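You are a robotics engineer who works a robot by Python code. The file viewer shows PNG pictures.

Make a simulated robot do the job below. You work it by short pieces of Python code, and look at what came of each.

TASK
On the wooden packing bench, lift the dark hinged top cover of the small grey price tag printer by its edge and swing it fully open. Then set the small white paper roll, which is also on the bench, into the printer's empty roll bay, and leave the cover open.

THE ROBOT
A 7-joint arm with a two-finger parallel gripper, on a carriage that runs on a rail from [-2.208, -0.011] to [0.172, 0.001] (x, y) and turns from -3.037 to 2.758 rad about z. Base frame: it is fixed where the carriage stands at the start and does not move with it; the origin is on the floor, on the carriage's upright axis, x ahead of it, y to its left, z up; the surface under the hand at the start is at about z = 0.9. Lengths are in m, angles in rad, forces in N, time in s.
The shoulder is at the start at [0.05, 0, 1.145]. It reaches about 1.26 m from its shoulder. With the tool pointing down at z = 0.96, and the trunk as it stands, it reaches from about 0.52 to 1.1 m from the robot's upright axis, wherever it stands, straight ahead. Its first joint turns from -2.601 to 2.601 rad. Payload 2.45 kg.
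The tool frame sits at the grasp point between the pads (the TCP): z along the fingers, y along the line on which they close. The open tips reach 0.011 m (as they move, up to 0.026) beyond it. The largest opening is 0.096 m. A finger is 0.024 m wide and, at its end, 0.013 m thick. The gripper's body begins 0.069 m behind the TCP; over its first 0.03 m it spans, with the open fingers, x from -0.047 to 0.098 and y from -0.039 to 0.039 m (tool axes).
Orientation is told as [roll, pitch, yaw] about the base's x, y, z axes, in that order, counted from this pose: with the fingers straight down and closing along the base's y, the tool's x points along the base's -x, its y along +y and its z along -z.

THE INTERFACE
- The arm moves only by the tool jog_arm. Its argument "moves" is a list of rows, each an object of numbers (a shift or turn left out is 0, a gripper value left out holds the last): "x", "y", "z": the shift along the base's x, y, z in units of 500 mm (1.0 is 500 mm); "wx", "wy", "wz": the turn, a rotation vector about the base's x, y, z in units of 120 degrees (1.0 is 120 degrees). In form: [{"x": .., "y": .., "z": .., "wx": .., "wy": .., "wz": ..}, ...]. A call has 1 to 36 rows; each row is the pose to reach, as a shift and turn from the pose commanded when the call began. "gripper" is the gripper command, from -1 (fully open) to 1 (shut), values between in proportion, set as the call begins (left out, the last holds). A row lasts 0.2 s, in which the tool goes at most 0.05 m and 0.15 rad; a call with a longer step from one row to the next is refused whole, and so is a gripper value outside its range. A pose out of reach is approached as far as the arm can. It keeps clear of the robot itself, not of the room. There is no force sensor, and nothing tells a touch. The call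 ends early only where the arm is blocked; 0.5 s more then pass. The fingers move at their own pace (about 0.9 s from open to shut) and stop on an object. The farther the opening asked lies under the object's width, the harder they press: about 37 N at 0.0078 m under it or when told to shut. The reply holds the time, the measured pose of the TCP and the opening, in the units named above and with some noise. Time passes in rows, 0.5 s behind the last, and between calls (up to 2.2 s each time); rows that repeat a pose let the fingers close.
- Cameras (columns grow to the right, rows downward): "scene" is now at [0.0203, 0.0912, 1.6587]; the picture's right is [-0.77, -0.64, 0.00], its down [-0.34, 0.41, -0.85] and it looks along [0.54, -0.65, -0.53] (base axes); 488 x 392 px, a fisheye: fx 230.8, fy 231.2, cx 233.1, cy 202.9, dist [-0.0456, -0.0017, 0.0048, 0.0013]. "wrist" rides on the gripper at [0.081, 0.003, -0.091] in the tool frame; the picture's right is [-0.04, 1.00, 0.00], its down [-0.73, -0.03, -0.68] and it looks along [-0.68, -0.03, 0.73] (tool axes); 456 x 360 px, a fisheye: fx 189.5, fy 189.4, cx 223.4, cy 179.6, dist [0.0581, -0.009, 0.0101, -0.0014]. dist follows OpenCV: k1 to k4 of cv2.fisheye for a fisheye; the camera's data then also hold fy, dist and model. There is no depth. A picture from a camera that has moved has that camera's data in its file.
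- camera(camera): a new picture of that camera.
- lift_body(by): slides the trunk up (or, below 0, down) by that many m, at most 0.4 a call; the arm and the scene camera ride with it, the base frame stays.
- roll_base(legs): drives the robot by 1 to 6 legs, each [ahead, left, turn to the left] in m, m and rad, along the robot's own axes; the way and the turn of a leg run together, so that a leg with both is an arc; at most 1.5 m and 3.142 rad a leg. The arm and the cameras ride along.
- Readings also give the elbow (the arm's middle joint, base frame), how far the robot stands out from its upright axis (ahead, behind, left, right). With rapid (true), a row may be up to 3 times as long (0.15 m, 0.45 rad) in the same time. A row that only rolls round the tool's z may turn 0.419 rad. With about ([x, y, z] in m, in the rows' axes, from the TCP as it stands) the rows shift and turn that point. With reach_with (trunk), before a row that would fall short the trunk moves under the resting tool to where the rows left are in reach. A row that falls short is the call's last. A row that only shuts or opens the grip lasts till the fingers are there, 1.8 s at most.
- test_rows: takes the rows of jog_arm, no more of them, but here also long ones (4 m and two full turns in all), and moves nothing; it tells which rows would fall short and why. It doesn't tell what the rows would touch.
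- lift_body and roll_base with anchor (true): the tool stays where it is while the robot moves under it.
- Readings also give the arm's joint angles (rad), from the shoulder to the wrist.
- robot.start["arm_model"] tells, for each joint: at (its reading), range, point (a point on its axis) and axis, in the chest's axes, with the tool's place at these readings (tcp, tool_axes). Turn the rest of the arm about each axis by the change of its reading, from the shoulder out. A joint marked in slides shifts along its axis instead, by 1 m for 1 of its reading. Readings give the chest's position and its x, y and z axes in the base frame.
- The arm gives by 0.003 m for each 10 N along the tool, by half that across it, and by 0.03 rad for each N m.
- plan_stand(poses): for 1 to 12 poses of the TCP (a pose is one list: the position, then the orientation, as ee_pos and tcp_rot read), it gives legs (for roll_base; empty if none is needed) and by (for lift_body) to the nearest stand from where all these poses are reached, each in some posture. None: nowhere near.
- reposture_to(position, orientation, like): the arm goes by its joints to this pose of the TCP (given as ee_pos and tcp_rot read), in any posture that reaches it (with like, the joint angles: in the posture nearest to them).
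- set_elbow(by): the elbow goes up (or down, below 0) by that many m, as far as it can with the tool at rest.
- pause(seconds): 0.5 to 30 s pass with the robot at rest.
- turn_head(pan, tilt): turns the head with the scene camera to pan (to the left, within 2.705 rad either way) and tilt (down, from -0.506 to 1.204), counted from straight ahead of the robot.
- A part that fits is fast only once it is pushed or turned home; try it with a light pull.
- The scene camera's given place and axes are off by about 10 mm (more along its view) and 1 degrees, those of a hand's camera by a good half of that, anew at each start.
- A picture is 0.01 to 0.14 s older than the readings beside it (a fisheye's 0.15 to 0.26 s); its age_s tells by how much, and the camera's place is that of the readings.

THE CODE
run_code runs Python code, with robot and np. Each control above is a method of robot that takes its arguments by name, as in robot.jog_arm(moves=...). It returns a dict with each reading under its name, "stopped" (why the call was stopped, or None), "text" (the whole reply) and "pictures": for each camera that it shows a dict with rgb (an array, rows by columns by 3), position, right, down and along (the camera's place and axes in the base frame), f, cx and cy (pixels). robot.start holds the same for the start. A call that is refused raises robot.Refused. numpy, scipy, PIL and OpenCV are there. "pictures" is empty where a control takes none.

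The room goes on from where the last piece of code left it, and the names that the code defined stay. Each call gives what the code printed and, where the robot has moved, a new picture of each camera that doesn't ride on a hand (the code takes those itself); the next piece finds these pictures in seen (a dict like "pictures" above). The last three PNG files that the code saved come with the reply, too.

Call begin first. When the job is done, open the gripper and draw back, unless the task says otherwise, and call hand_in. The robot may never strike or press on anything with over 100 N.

Request:
begin()

```text
The code runs in /workdir/runs/start0.
time: 0.0
ee_pos: [0.7608, -0.5062, 1.2766]
tcp_rot: [0.002, 0.001, 0.001]
gripper_width: 0.0958
joint angles: [0.618, 1.951, 0.246, 0.234, 0.0, -1.951, -0.618]
elbow: [0.685, -0.453, 1.4591]
trunk travel left (down, up): [-0.65, 0.06]
robot x, y, heading: [0.0016, 0.0005, 0.002]
stands out: [0.813, 2.418, 0.26, 0.575]
chest position: [-0.0005, 0.0009, 1.1447]
chest axes: [[1.0, 0.0, 0.0], [0.0, 1.0, 0.0], [0.0, 0.0, 1.0]]
head pan, tilt: [-0.878, 0.56]
at 0 s; pictures: scene
```

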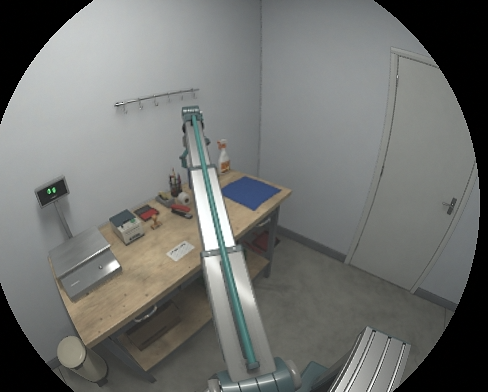

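```python
import numpy as np, json
from PIL import Image
s=robot.start
for k,v in s.items():
    if k!='pictures': print(k, v)
for k,p in s['pictures'].items():
    print(k,{a:b for a,b in p.items() if a!='rgb'})
r=robot.camera(camera='wrist')
print(r['text'])
p=r['pictures']['wrist']
print({a:b for a,b in p.items() if a!='rgb'})
Image.fromarray(p['rgb']).resize((912,720),Image.LANCZOS).save('w.png')
Image.fromarray(s['pictures']['scene']['rgb']).resize((488*3,392*3),Image.LANCZOS).save('s.png')
```

```text
stopped None
text time: 0.0
ee_pos: [0.7608, -0.5062, 1.2766]
tcp_rot: [0.002, 0.001, 0.001]
gripper_width: 0.0958
joint angles: [0.618, 1.951, 0.246, 0.234, 0.0, -1.951, -0.618]
elbow: [0.685, -0.453, 1.4591]
trunk travel left (down, up): [-0.65, 0.06]
robot x, y, heading: [0.0016, 0.0005, 0.002]
stands out: [0.813, 2.418, 0.26, 0.575]
chest position: [-0.0005, 0.0009, 1.1447]
chest axes: [[1.0, 0.0, 0.0], [0.0, 1.0, 0.0], [0.0, 0.0, 1.0]]
head pan, tilt: [-0.878, 0.56]
time 0.0
ee_pos [0.7608, -0.5062, 1.2766]
tcp_rot [0.002, 0.001, 0.001]
gripper_width 0.0958
joint angles [0.618, 1.951, 0.246, 0.234, 0.0, -1.951, -0.618]
elbow [0.685, -0.453, 1.4591]
trunk travel left (down, up) [-0.65, 0.06]
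robot x, y, heading [0.0016, 0.0005, 0.002]
stands out [0.813, 2.418, 0.26, 0.575]
chest position [-0.0005, 0.0009, 1.1447]
chest axes [[1.0, 0.0, 0.0], [0.0, 1.0, 0.0], [0.0, 0.0, 1.0]]
head pan, tilt [-0.878, 0.56]
arm_model {'at': [0.61802, 1.95058, 0.24627, 0.23318, 0.0, -1.95041, -0.61802], 'range': [[-2.56563, 2.56563], [0.66323, 2.40855], [0.0, 0.29671], [0.0, 0.29671], [-2.86234, 2.86234], [-2.00713, 2.00713], [-3.00197, 3.00197]], 'point': [[0.05, 0.0, -0.13], [0.05, 0.0, 0.0], [0.4938, -0.3155, 0.2173], [0.6855, -0.4517, 0.3111], [0.6855, -0.4517, 0.3111], [0.7612, -0.5056, 0.3482], [0.7612, -0.5056, 0.2832]], 'axis': [[0.0, 0.0, -1.0], [-0.5794, -0.815, 0.0], [0.757, -0.5381, 0.3706], [0.757, -0.5381, 0.3706], [0.757, -0.5381, 0.3706], [-0.5794, -0.815, 0.0], [0.0, -0.0001, -1.0]], 'slides': [False, False, True, True, False, False, False], 'tcp': [0.7612, -0.5056, 0.1316], 'tool_axes': [[-1.0, 0.0, 0.0], [0.0, 1.0, -0.0001], [0.0, -0.0001, -1.0]]}
scene {'position': array([0.0203, 0.0912, 1.6587]), 'right': array([-0.77  , -0.6381,  0.    ]), 'down': array([-0.3386,  0.4086, -0.8476]), 'along': array([ 0.5408, -0.6526, -0.5307]), 'f': 230.8, 'cx': 233.1, 'cy': 202.9, 'fy': 231.2, 'dist': array([-0.0456, -0.0017,  0.0048,  0.0013]), 'model': 'fisheye', 'age_s': 0.178}
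wrist {'position': array([ 0.6802, -0.5024,  1.3681]), 'right': array([ 4.180e-02,  9.991e-01, -5.000e-04]), 'down': array([ 0.734 , -0.0304,  0.6786]), 'along': array([ 0.6779, -0.0287, -0.7345]), 'f': 189.5, 'cx': 223.4, 'cy': 179.6, 'fy': 189.4, 'dist': array([ 0.0581, -0.009 ,  0.0101, -0.0014]), 'model': 'fisheye', 'age_s': 0.231}
taken
{'position': array([ 0.6802, -0.5024,  1.3681]), 'right': array([ 4.180e-02,  9.991e-01, -5.000e-04]), 'down': array([ 0.734 , -0.0304,  0.6786]), 'along': array([ 0.6779, -0.0287, -0.7345]), 'f': 189.5, 'cx': 223.4, 'cy': 179.6, 'fy': 189.4, 'dist': array([ 0.0581, -0.009 ,  0.0101, -0.0014]), 'model': 'fisheye', 'age_s': 0.231}
at 0 s; pictures: w.png, s.png
```

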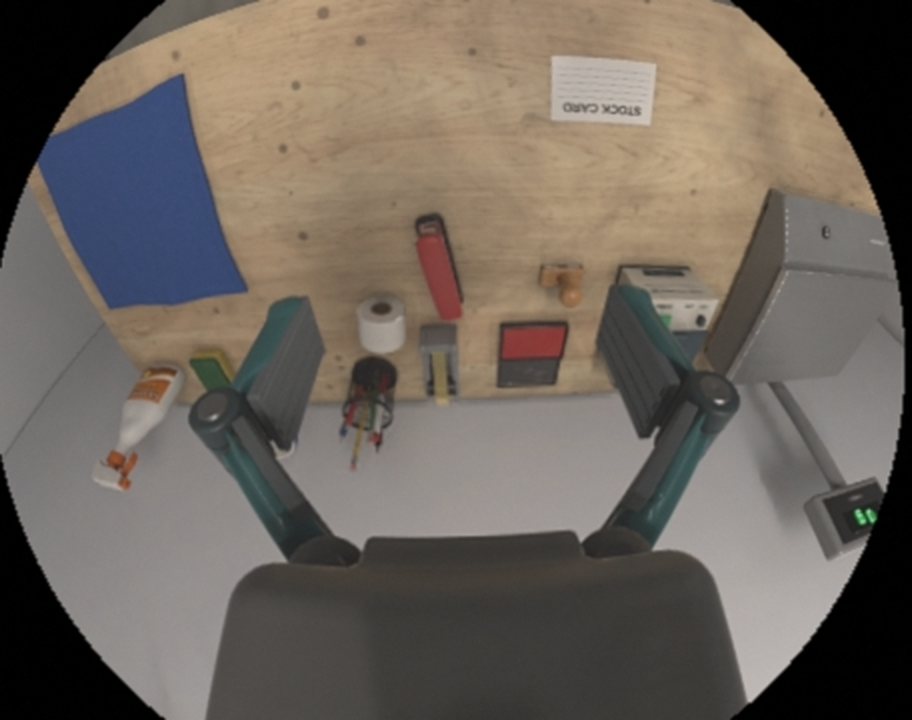

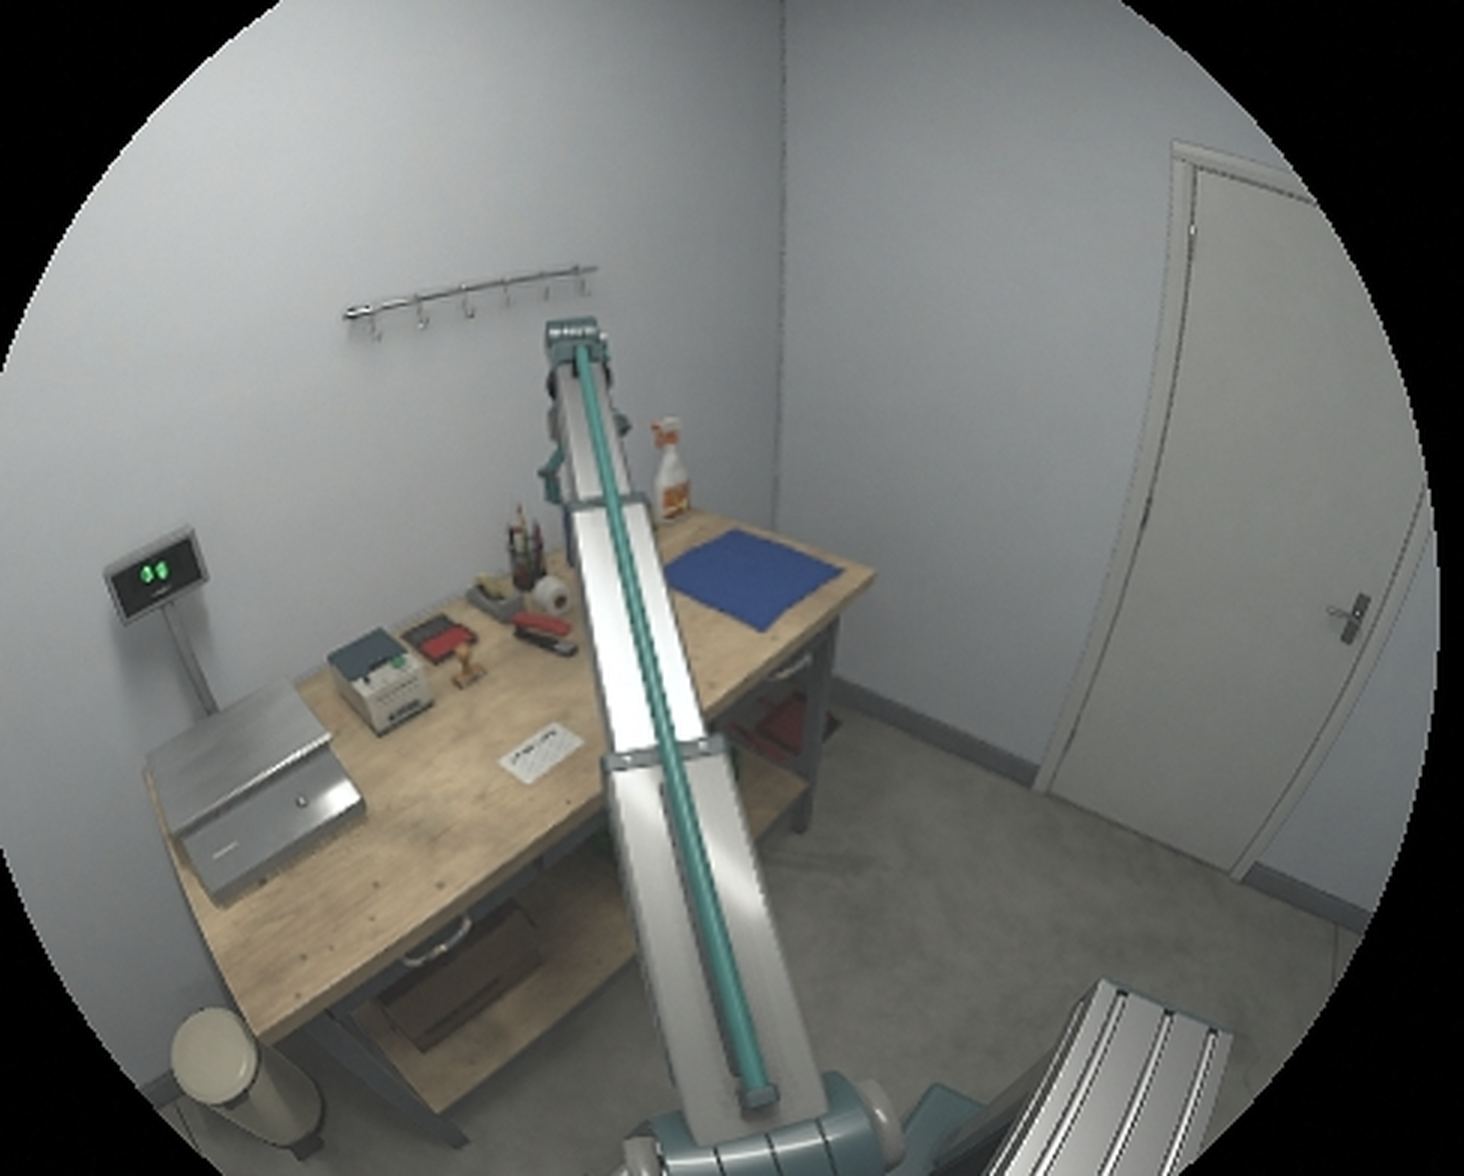

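```python
import cv2
from scipy.spatial.transform import Rotation as Rot
def ray(p,u,v):
    x=(u-p['cx'])/p['f']; y=(v-p['cy'])/p.get('fy',p['f'])
    td=np.hypot(x,y); k=p['dist']; t=td
    for i in range(20):
        f=t*(1+k[0]*t**2+k[1]*t**4+k[2]*t**6+k[3]*t**8)-td
        df=1+3*k[0]*t**2+5*k[1]*t**4+7*k[2]*t**6+9*k[3]*t**8
        t-=f/df
    s=np.sin(t)/td if td>1e-9 else 1
    d=x*s*np.array(p['right'])+y*s*np.array(p['down'])+np.cos(t)*np.array(p['along'])
    return d/np.linalg.norm(d)
def proj(p,P):
    P=np.atleast_2d(np.array(P,float))-np.array(p['position'])
    x=P@np.array(p['right']);y=P@np.array(p['down']);z=P@np.array(p['along'])
    r=np.hypot(x,y)+1e-12;t=np.arctan2(r,z);k=p['dist']
    td=t*(1+k[0]*t**2+k[1]*t**4+k[2]*t**6+k[3]*t**8)
    return np.stack([p['cx']+p['f']*td*x/r,p['cy']+p.get('fy',p['f'])*td*y/r],-1).squeeze()
def onz(p,u,v,z):
    d=ray(p,u,v);o=np.array(p['position']);return o+d*(z-o[2])/d[2]
def tri(obs):
    A=np.zeros((3,3));b=np.zeros(3)
    for p,u,v in obs:
        d=ray(p,u,v);M=np.eye(3)-np.outer(d,d);A+=M;b+=M@np.array(p['position'])
    X=np.linalg.solve(A,b)
    return X,[np.round(proj(p,X)-np.array([u,v]),1) for p,u,v in obs]
def crop(p,u0,v0,u1,v1,s,name,flip=False):
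    im=Image.fromarray(p['rgb']).crop((u0,v0,u1,v1)).resize(((u1-u0)*s,(v1-v0)*s),Image.BICUBIC)
    im.save(name)
np.set_printoptions(precision=4,suppress=True)
S0=s['pictures']['scene'];W0=p
print('roll',tri([(S0,552/3,597/3),(W0,381/2,322/2)]))
print('stock card',tri([(S0,541/3,753/3),(W0,603/2,90/2)]))
print('stamp',tri([(S0,463/3,650/3),(W0,570/2,296/2)]))
print('green',tri([(S0,398/3,662/3),(W0,665/2,320/2)]))
for nm,(u,v) in dict(fl=(262,1035),fr=(877,573),pr=(378,735),pr2=(432,705)).items(): print(nm,onz(S0,u/3,v/3,0.9))
crop(S0,90,180,210,270,8,'s.png')
```

```text
roll (array([ 0.9739, -0.6032,  0.9708]), [array([-0.4, -0.1]), array([-0.6, -0.7])])
stock card (array([ 0.696 , -0.3343,  0.9206]), [array([-0.7, -0.1]), array([-0.9, -1.2])])
stamp (array([ 0.9289, -0.3642,  0.9922]), [array([-0.1, -0. ]), array([-0.1, -0.1])])
green (array([ 0.9424, -0.2442,  1.025 ]), [array([0., 0.]), array([0. , 0.1])])
fl [0.576  0.2726 0.9   ]
fr [ 0.5758 -1.2241  0.9   ]
pr [ 0.9591 -0.1709  0.9   ]
pr2 [ 0.9545 -0.2883  0.9   ]
at 0 s; pictures: s.png
```

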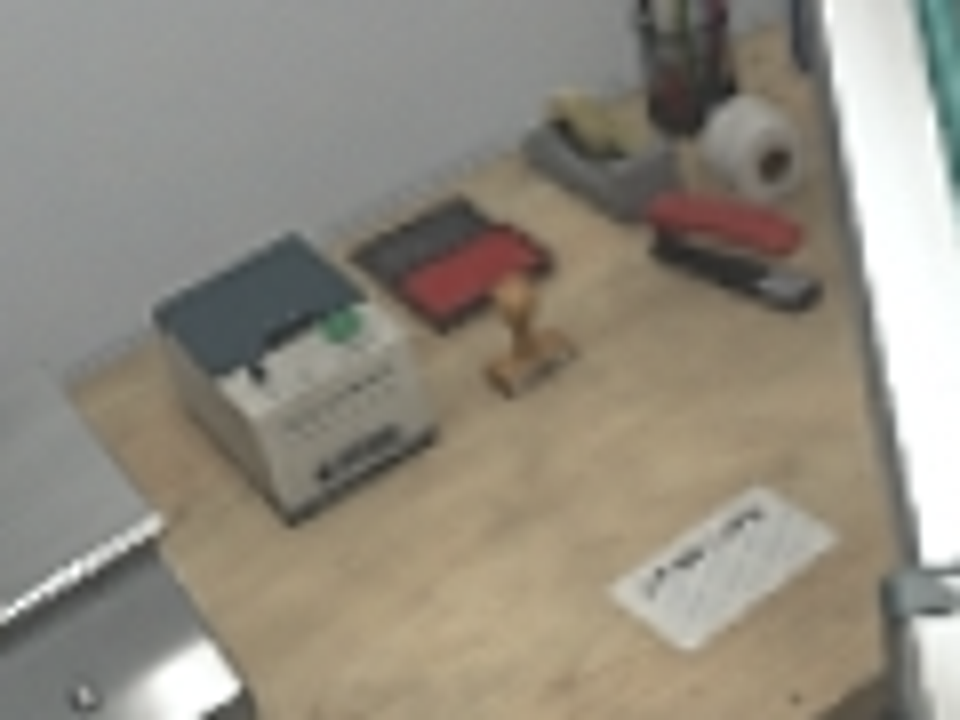

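```python
R0=np.array([[-1,0,0],[0,1,0],[0,0,-1.]])
def Rof(rpy): return Rot.from_euler('xyz',rpy).as_matrix()@R0
def rpyof(R): return Rot.from_matrix(R@R0.T).as_euler('xyz')
cmd={'p':np.array(s['ee_pos']),'R':Rof([0,0,0])}
last={}
def show(r):
    global last
    last=r
    print('t',r.get('time'),'stop',r.get('stopped'),'pos',r.get('ee_pos'),'rot',r.get('tcp_rot'),'w',r.get('gripper_width'),'q',r.get('joint angles'))
def rows_for(wps,step=0.03,astep=0.1):
    rows=[];p0=cmd['p'];R0_=cmd['R'];pp=p0;RR=R0_
    for p,R in wps:
        p=np.array(p,float)
        if R is None:R=RR
        rv=Rot.from_matrix(R@RR.T).as_rotvec()
        n=int(max(1,np.ceil(np.linalg.norm(p-pp)/step-1e-9),np.ceil(np.linalg.norm(rv)/astep-1e-9)))
        for i in range(1,n+1):
            pi=pp+(p-pp)*i/n;Ri=Rot.from_rotvec(rv*i/n).as_matrix()@RR
            d=(pi-p0)/0.5;w=Rot.from_matrix(Ri@R0_.T).as_rotvec()/np.radians(120)
            rows.append(dict(x=float(d[0]),y=float(d[1]),z=float(d[2]),wx=float(w[0]),wy=float(w[1]),wz=float(w[2])))
        pp=p;RR=R
    return rows,pp,RR
def path(wps,g=None,step=0.03,astep=0.1,hold=0,quiet=False):
    rows,pp,RR=rows_for(wps,step,astep)
    rows+= [rows[-1]]*hold
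    assert len(rows)<=36,len(rows)
    kw=dict(moves=rows)
    if g is not None: kw['gripper']=g
    r=robot.jog_arm(**kw)
    show(r)
    err=np.linalg.norm(np.array(r['ee_pos'])-pp)
    if r['stopped'] or err>0.01:
        print('!!',r['text'])
    if r['stopped']:
        cmd['p']=np.array(r['ee_pos']);cmd['R']=Rof(r['tcp_rot'])
    else:
        cmd['p']=pp;cmd['R']=RR
    return r
def goto(p,R=None,**k): return path([(p,R)],**k)
def test(wps):
    rows,pp,RR=rows_for(wps,10,10)
    r=robot.test_rows(moves=rows);print(r['text'])
def wr(name='w.png',s=2,rot=False):
    p=robot.camera(camera='wrist')['pictures']['wrist']
    im=Image.fromarray(p['rgb']).resize((456*s,360*s),Image.BICUBIC)
    im.save(name);return p
r=goto([0.88,-0.22,1.22])
print(r['text'])
W1=wr(s=3)
```

```text
t 2.8 stop None pos [0.8793, -0.2196, 1.2222] rot [0.0, 0.001, 0.001] w 0.0958 q [0.258, 1.899, 0.23, 0.218, -0.002, -1.899, -0.258]
time: 2.8
ee_pos: [0.8793, -0.2196, 1.2222]
tcp_rot: [0.0, 0.001, 0.001]
gripper_width: 0.0958
joint angles: [0.258, 1.899, 0.23, 0.218, -0.002, -1.899, -0.258]
elbow: [0.7899, -0.1945, 1.4075]
joints allow a turn about the tool's z of: [3.142, -2.618]
trunk travel left (down, up): [-0.65, 0.06]
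robot x, y, heading: [0.0016, 0.0005, 0.002]
stands out: [0.928, 2.418, 0.259, 0.289]
chest position: [-0.0006, 0.0007, 1.1447]
chest axes: [[1.0, -0.0001, 0.0001], [0.0001, 1.0, 0.0002], [-0.0001, -0.0002, 1.0]]
head pan, tilt: [-0.88, 0.56]
at 3 s; pictures: scene, w.png
```

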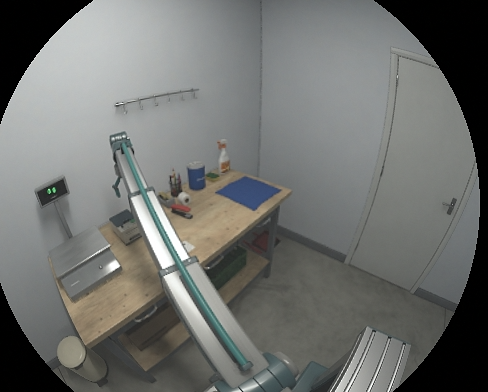

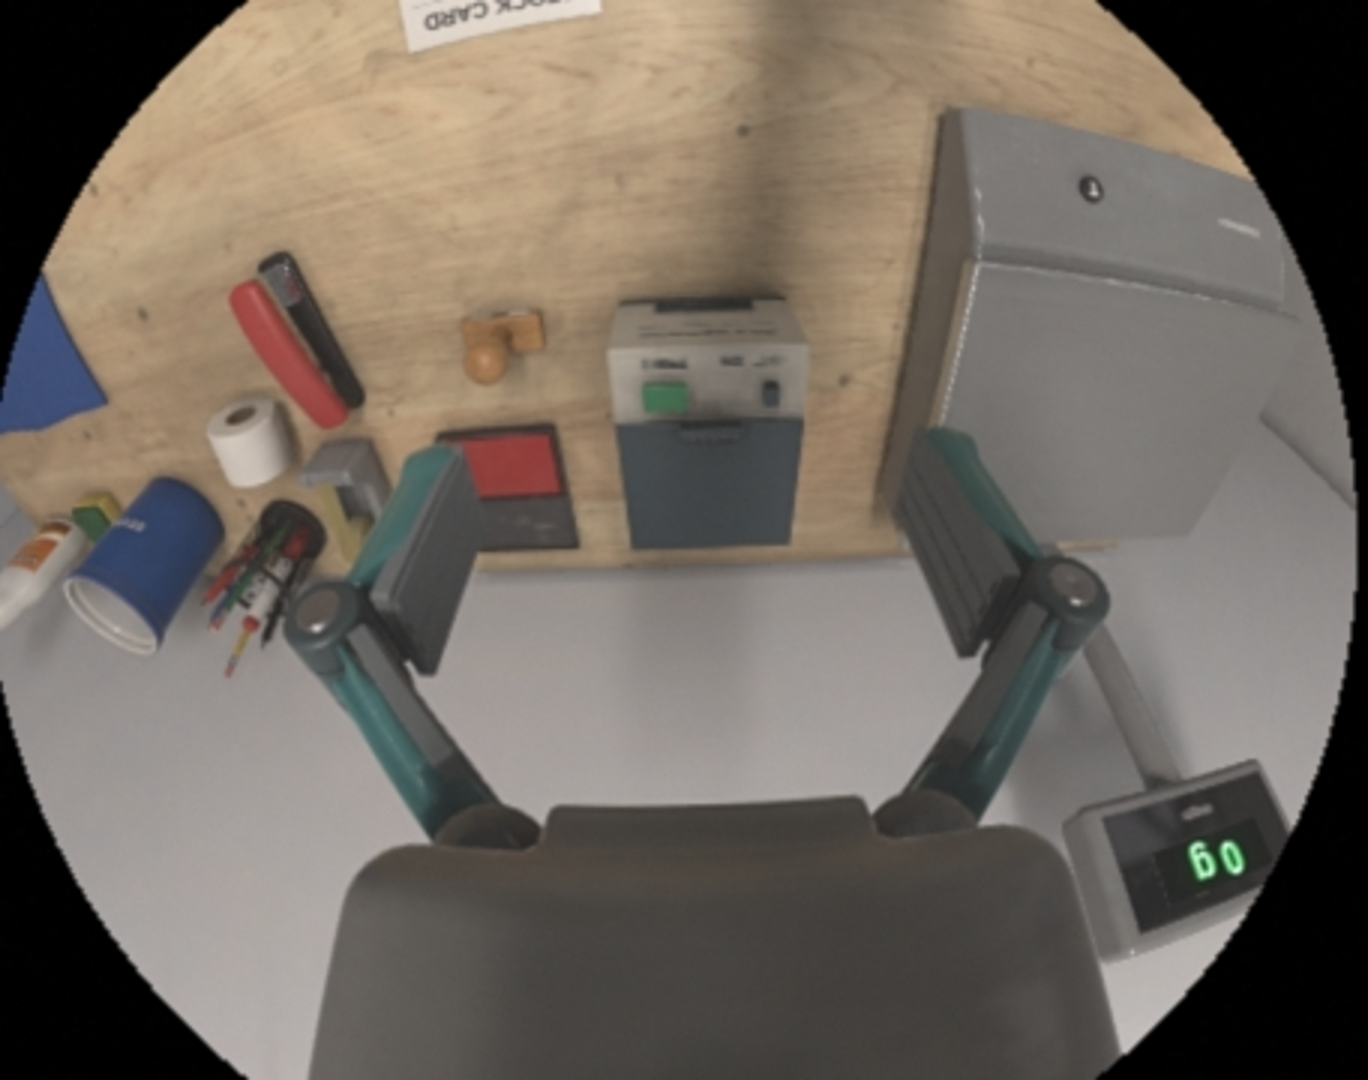

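```python
def view(p,name,c=None,s=5,rot=True):
    im=Image.fromarray(p['rgb'])
    if c: im=im.crop(c)
    im=im.resize((im.width*s,im.height*s),Image.BICUBIC)
    im.save(name)
r=goto([0.97,-0.22,1.10]);robot.pause(seconds=0.5)
W2=wr(s=3)
view(W2,'c.png',(150,70,320,220),7)
```

```text
t 4.3 stop None pos [0.9703, -0.2191, 1.099] rot [0.002, 0.003, 0.001] w 0.0958 q [0.234, 1.751, 0.257, 0.244, 0.0, -1.751, -0.234]
at 5 s; pictures: scene, w.png, c.png
```

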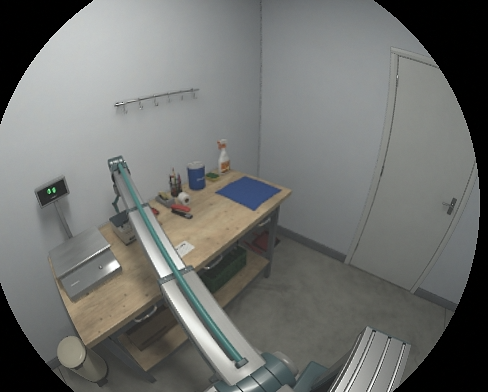

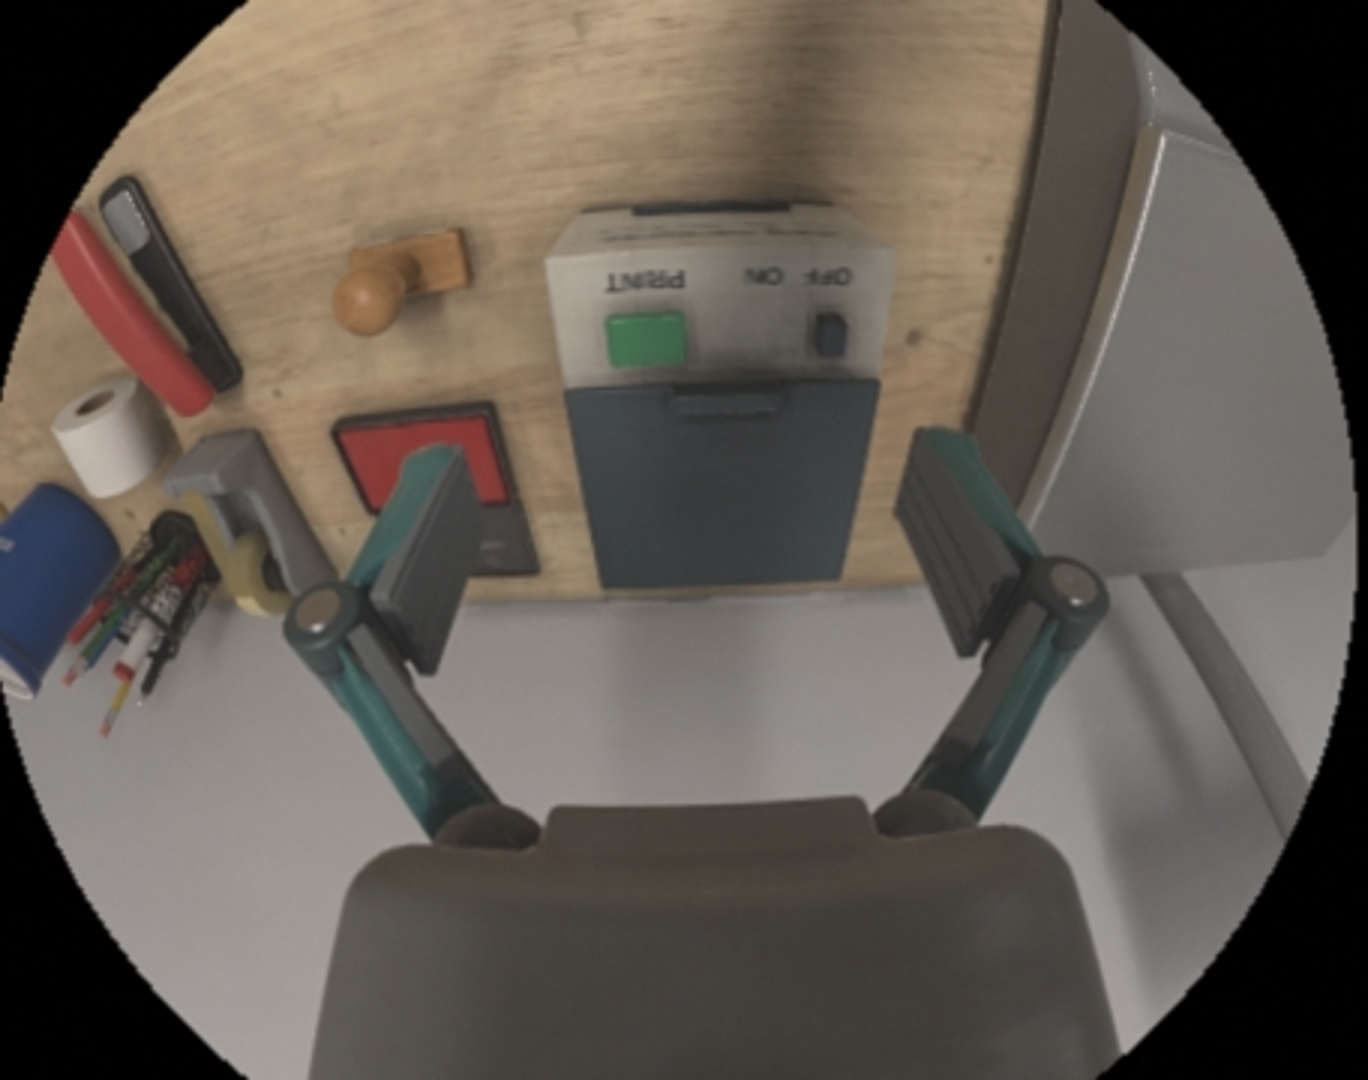

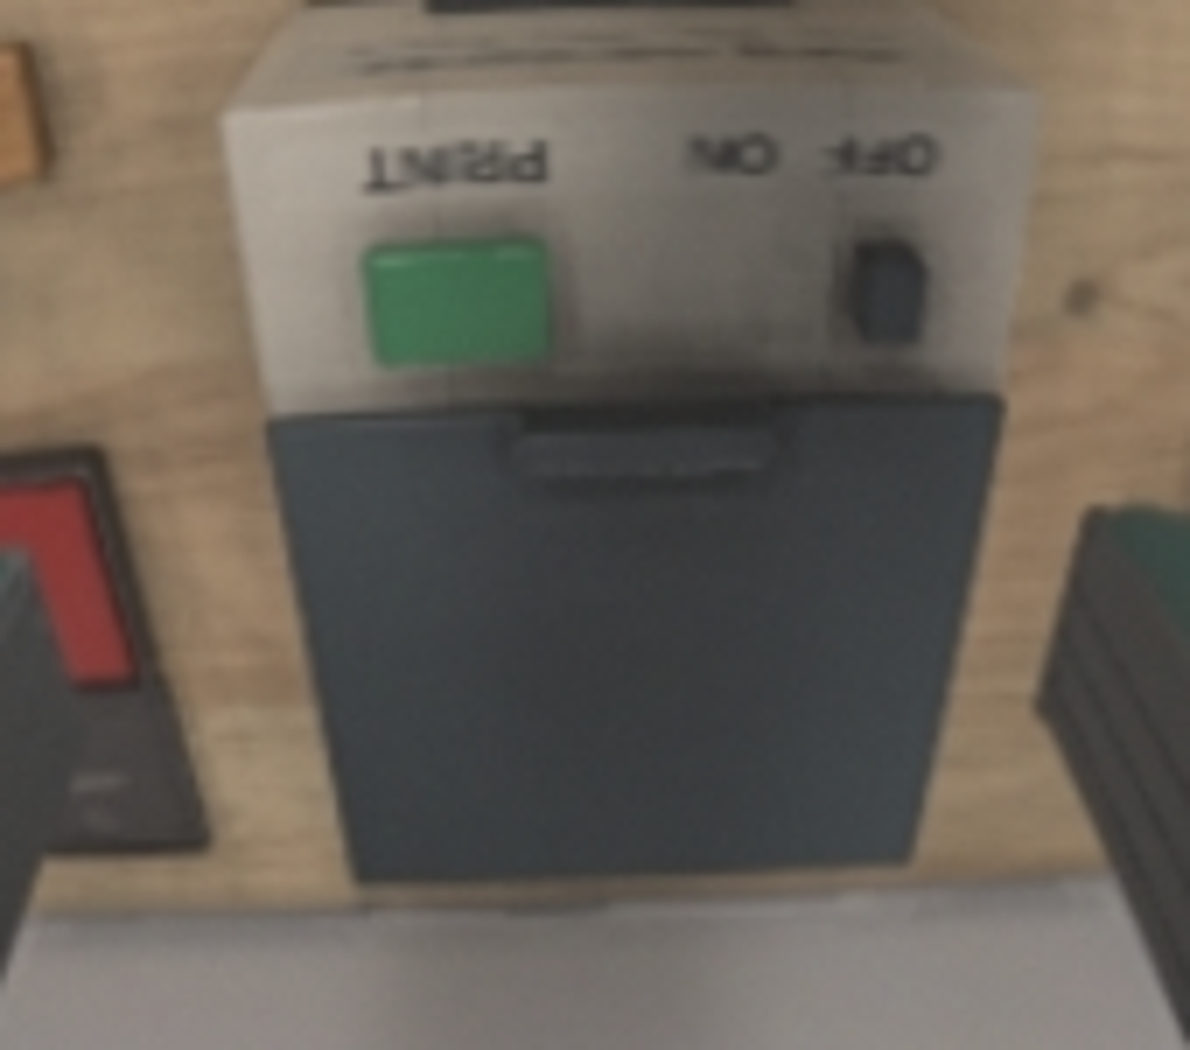

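```python
def C(u,v,c=(150,70),s=7): return (c[0]+(u+.5)/s-.5,c[1]+(v+.5)/s-.5)
def D(u,v,s=3): return ((u+.5)/s-.5,(v+.5)/s-.5)
pts={'bodyFR':((609,349),(224,115)),'bodyFL':((808,344),(1037,90)),'covFR':((615,425),(267,424)),'covFL':((803,420),(1003,400)),'covBR':((632,549),(356,884)),'covBL':((790,544),(910,861)),'green':((665,397),(458,308))}
for k,(a,b) in pts.items(): print(k,tri([(W1,*D(*a)),(W2,*C(*b))]))
r=goto([0.99,-0.27,1.12],Rof([0,0,np.pi/2]));robot.pause(seconds=0.5)
W3=wr(s=3)
```

```text
bodyFR (array([ 0.9365, -0.2609,  0.995 ]), [array([-1.2,  0.8]), array([ 2.2, -1.5])])
bodyFL (array([ 0.9401, -0.137 ,  0.9812]), [array([-0.5, -0.4]), array([0.8, 0.7])])
covFR (array([ 0.9792, -0.2587,  1.0131]), [array([-0.5,  0.8]), array([ 0.9, -1.4])])
covFL (array([ 0.9983, -0.1338,  0.9776]), [array([-0.1, -0.3]), array([0.2, 0.4])])
covBR (array([ 1.0694, -0.255 ,  1.026 ]), [array([-0.4, -0.3]), array([0.6, 0.4])])
covBL (array([ 1.1202, -0.1318,  0.9751]), [array([-0.4,  0.6]), array([ 0.6, -0.9])])
green (array([ 0.9726, -0.2291,  0.9906]), [array([-1.2,  0.4]), array([ 2. , -0.7])])
t 8.6 stop None pos [0.9903, -0.2701, 1.1204] rot [0.004, -0.002, 1.566] w 0.0958 q [0.279, 1.765, 0.274, 0.264, 0.0, -1.768, -1.847]
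at 9 s; pictures: scene, w.png
```

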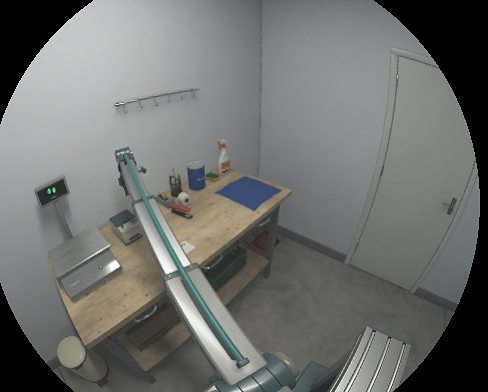

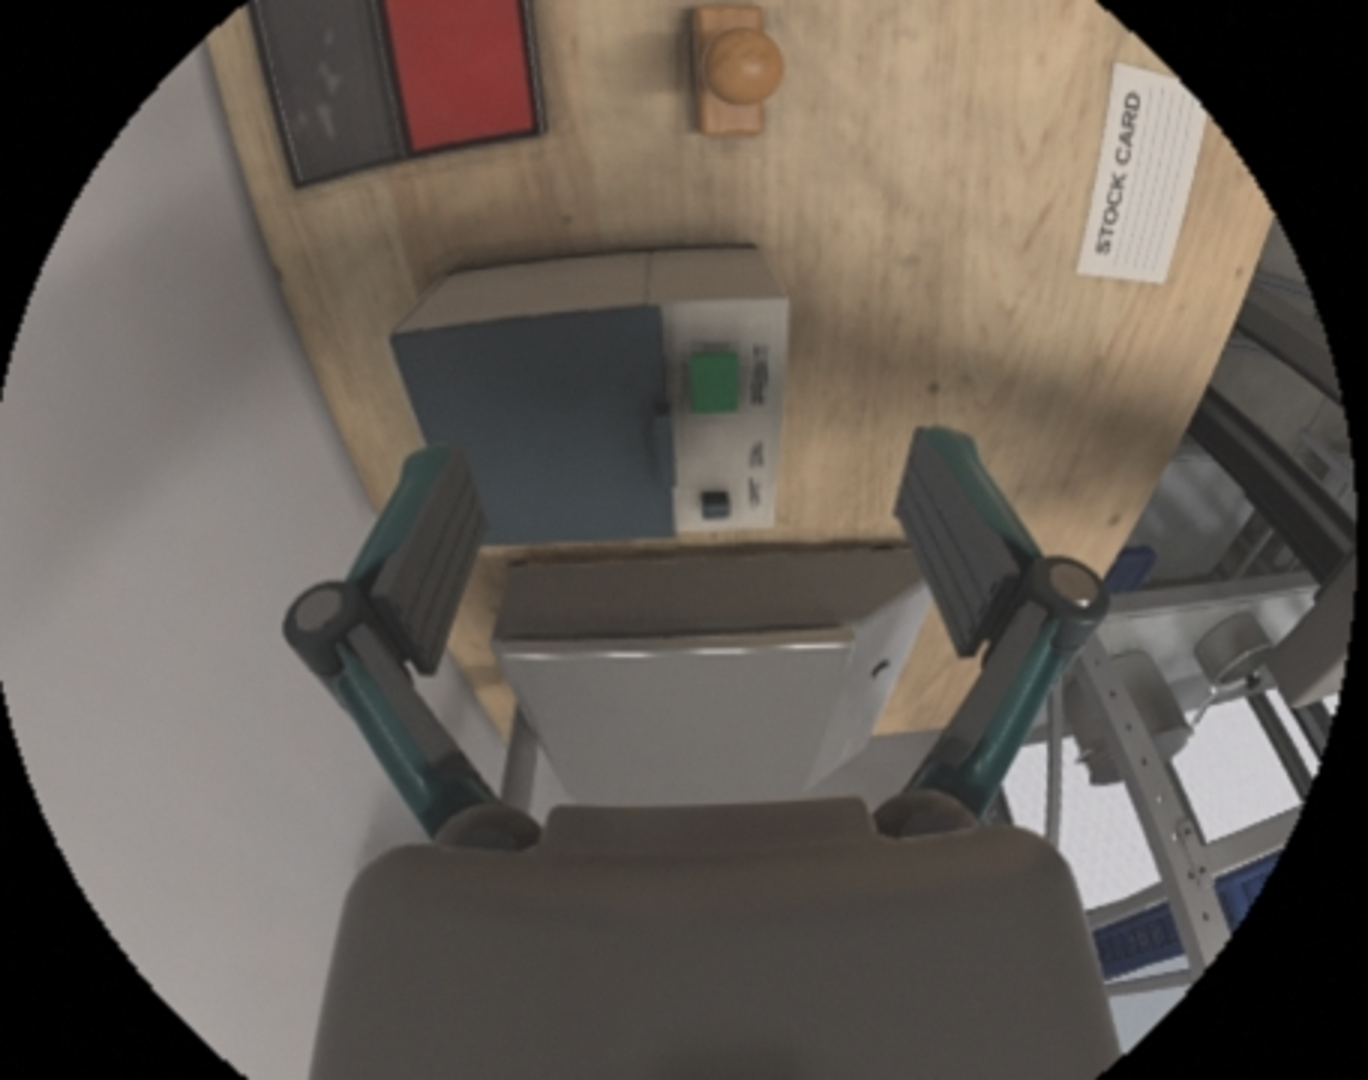

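```python
def Ryaw_tilt(yaw,a):
    # fingers tilt toward camera's look direction by a
    return Rot.from_euler('z',yaw).as_matrix()@Rot.from_euler('y',-a).as_matrix()@R0
print(Ryaw_tilt(np.pi/2,0.5))
test([([0.99,-0.22,1.085],Ryaw_tilt(np.pi/2,0.5))])
r=goto([0.99,-0.22,1.085],Ryaw_tilt(np.pi/2,0.5));robot.pause(seconds=0.5)
W4=wr(s=3)
print(W4['position'])
view(W4,'c.png',(120,40,300,190),7)
```

```text
[[-0.     -1.      0.    ]
 [-0.8776  0.      0.4794]
 [-0.4794  0.     -0.8776]]
every row is in reach
t 10.5 stop None pos [0.9896, -0.2191, 1.0854] rot [-0.002, -0.496, 1.575] w 0.0958 q [0.33, 1.702, 0.278, 0.265, 0.487, -1.843, -1.805]
[ 0.9872 -0.334   1.1278]
at 11 s; pictures: scene, w.png, c.png
```

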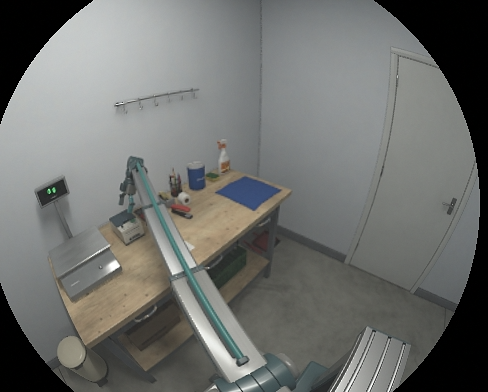

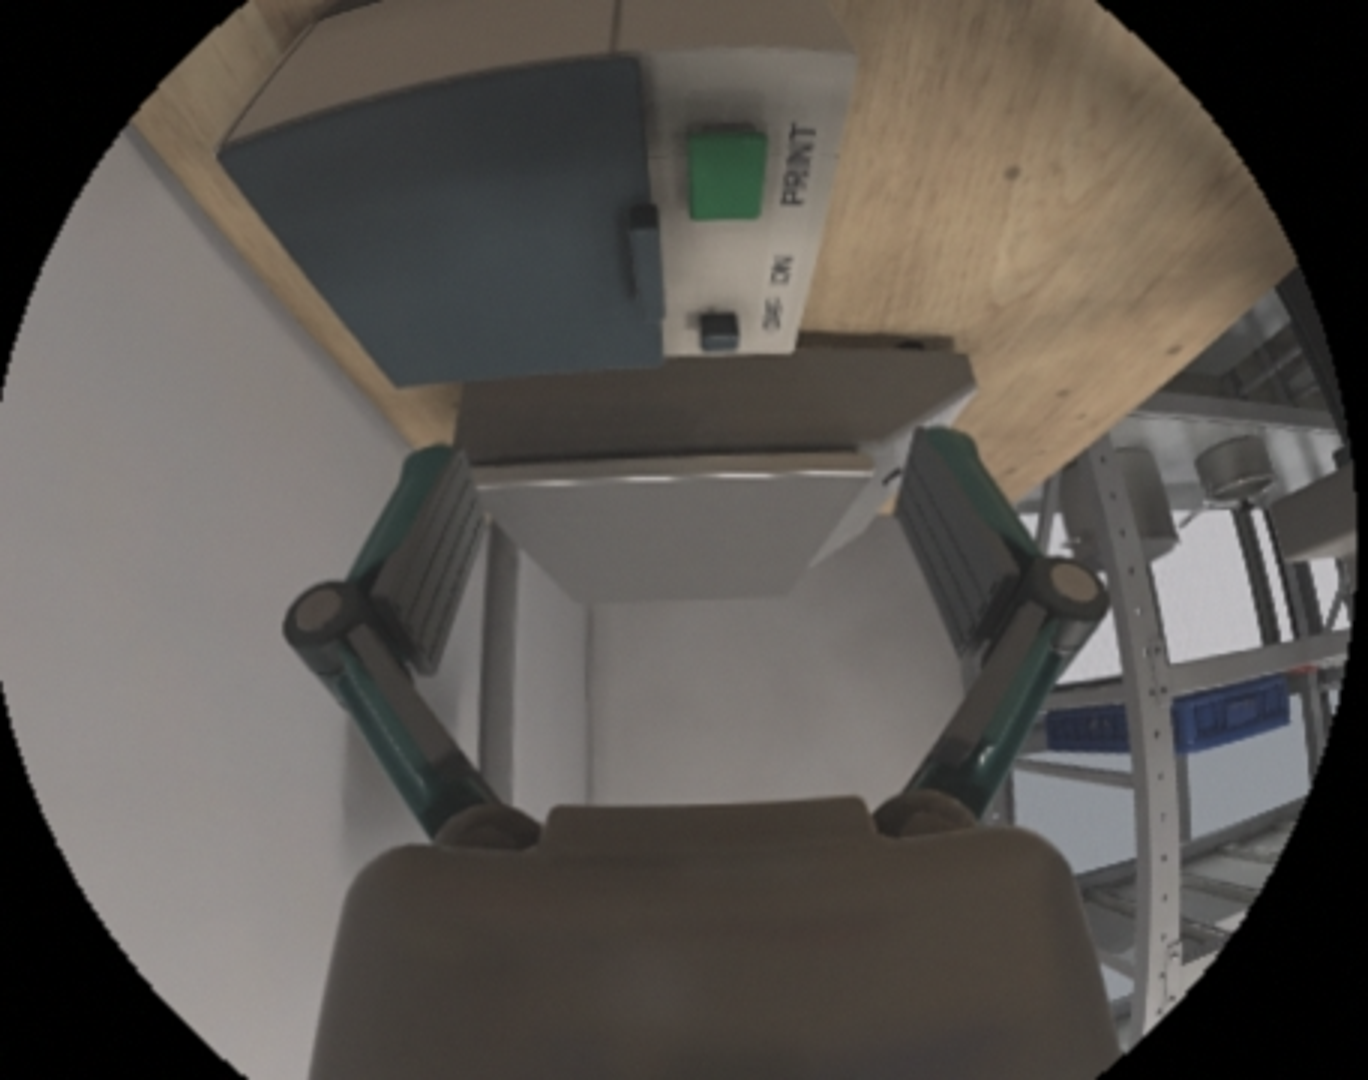

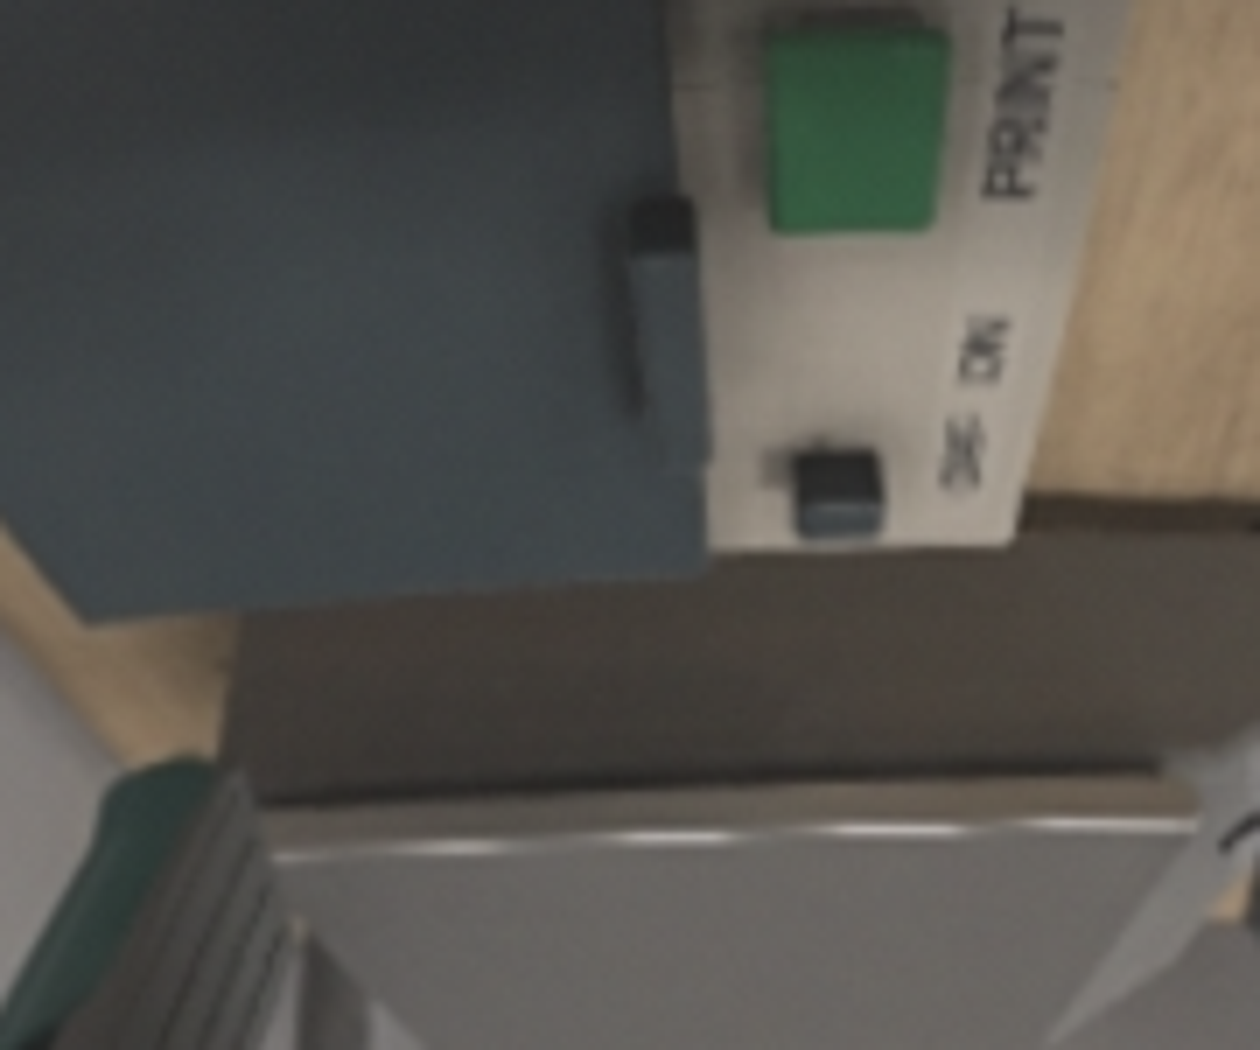

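```python
r=goto([0.97,-0.21,1.12],Rof([0,0,0]))
r=goto([1.0,-0.19,1.10],Rof([0,0,-np.pi/2]));robot.pause(seconds=0.5)
W5=wr('w5.png',s=3)
r=goto([0.93,-0.20,1.10],Rof([0,0,0]))
r=goto([0.90,-0.20,1.06],Ryaw_tilt(0,0.4));robot.pause(seconds=0.5)
W6=wr('w6.png',s=3)
view(W6,'c.png',(150,70,320,220),7)
```

```text
t 14.9 stop None pos [0.9701, -0.2096, 1.1199] rot [0.0, -0.004, 0.002] w 0.0958 q [0.225, 1.772, 0.257, 0.246, 0.002, -1.768, -0.227]
t 18.6 stop None pos [1.0004, -0.1894, 1.1008] rot [-0.001, -0.005, -1.569] w 0.0958 q [0.195, 1.745, 0.267, 0.258, -0.003, -1.747, 1.372]
t 22.8 stop None pos [0.9312, -0.1992, 1.1009] rot [0.003, -0.003, -0.001] w 0.0958 q [0.223, 1.759, 0.234, 0.225, 0.003, -1.758, -0.222]
t 24.1 stop None pos [0.8999, -0.2004, 1.0608] rot [0.001, -0.397, -0.001] w 0.0958 q [0.255, 1.716, 0.175, 0.166, 0.101, -1.33, -0.26]
at 25 s; pictures: scene, w5.png, w6.png, c.png
```

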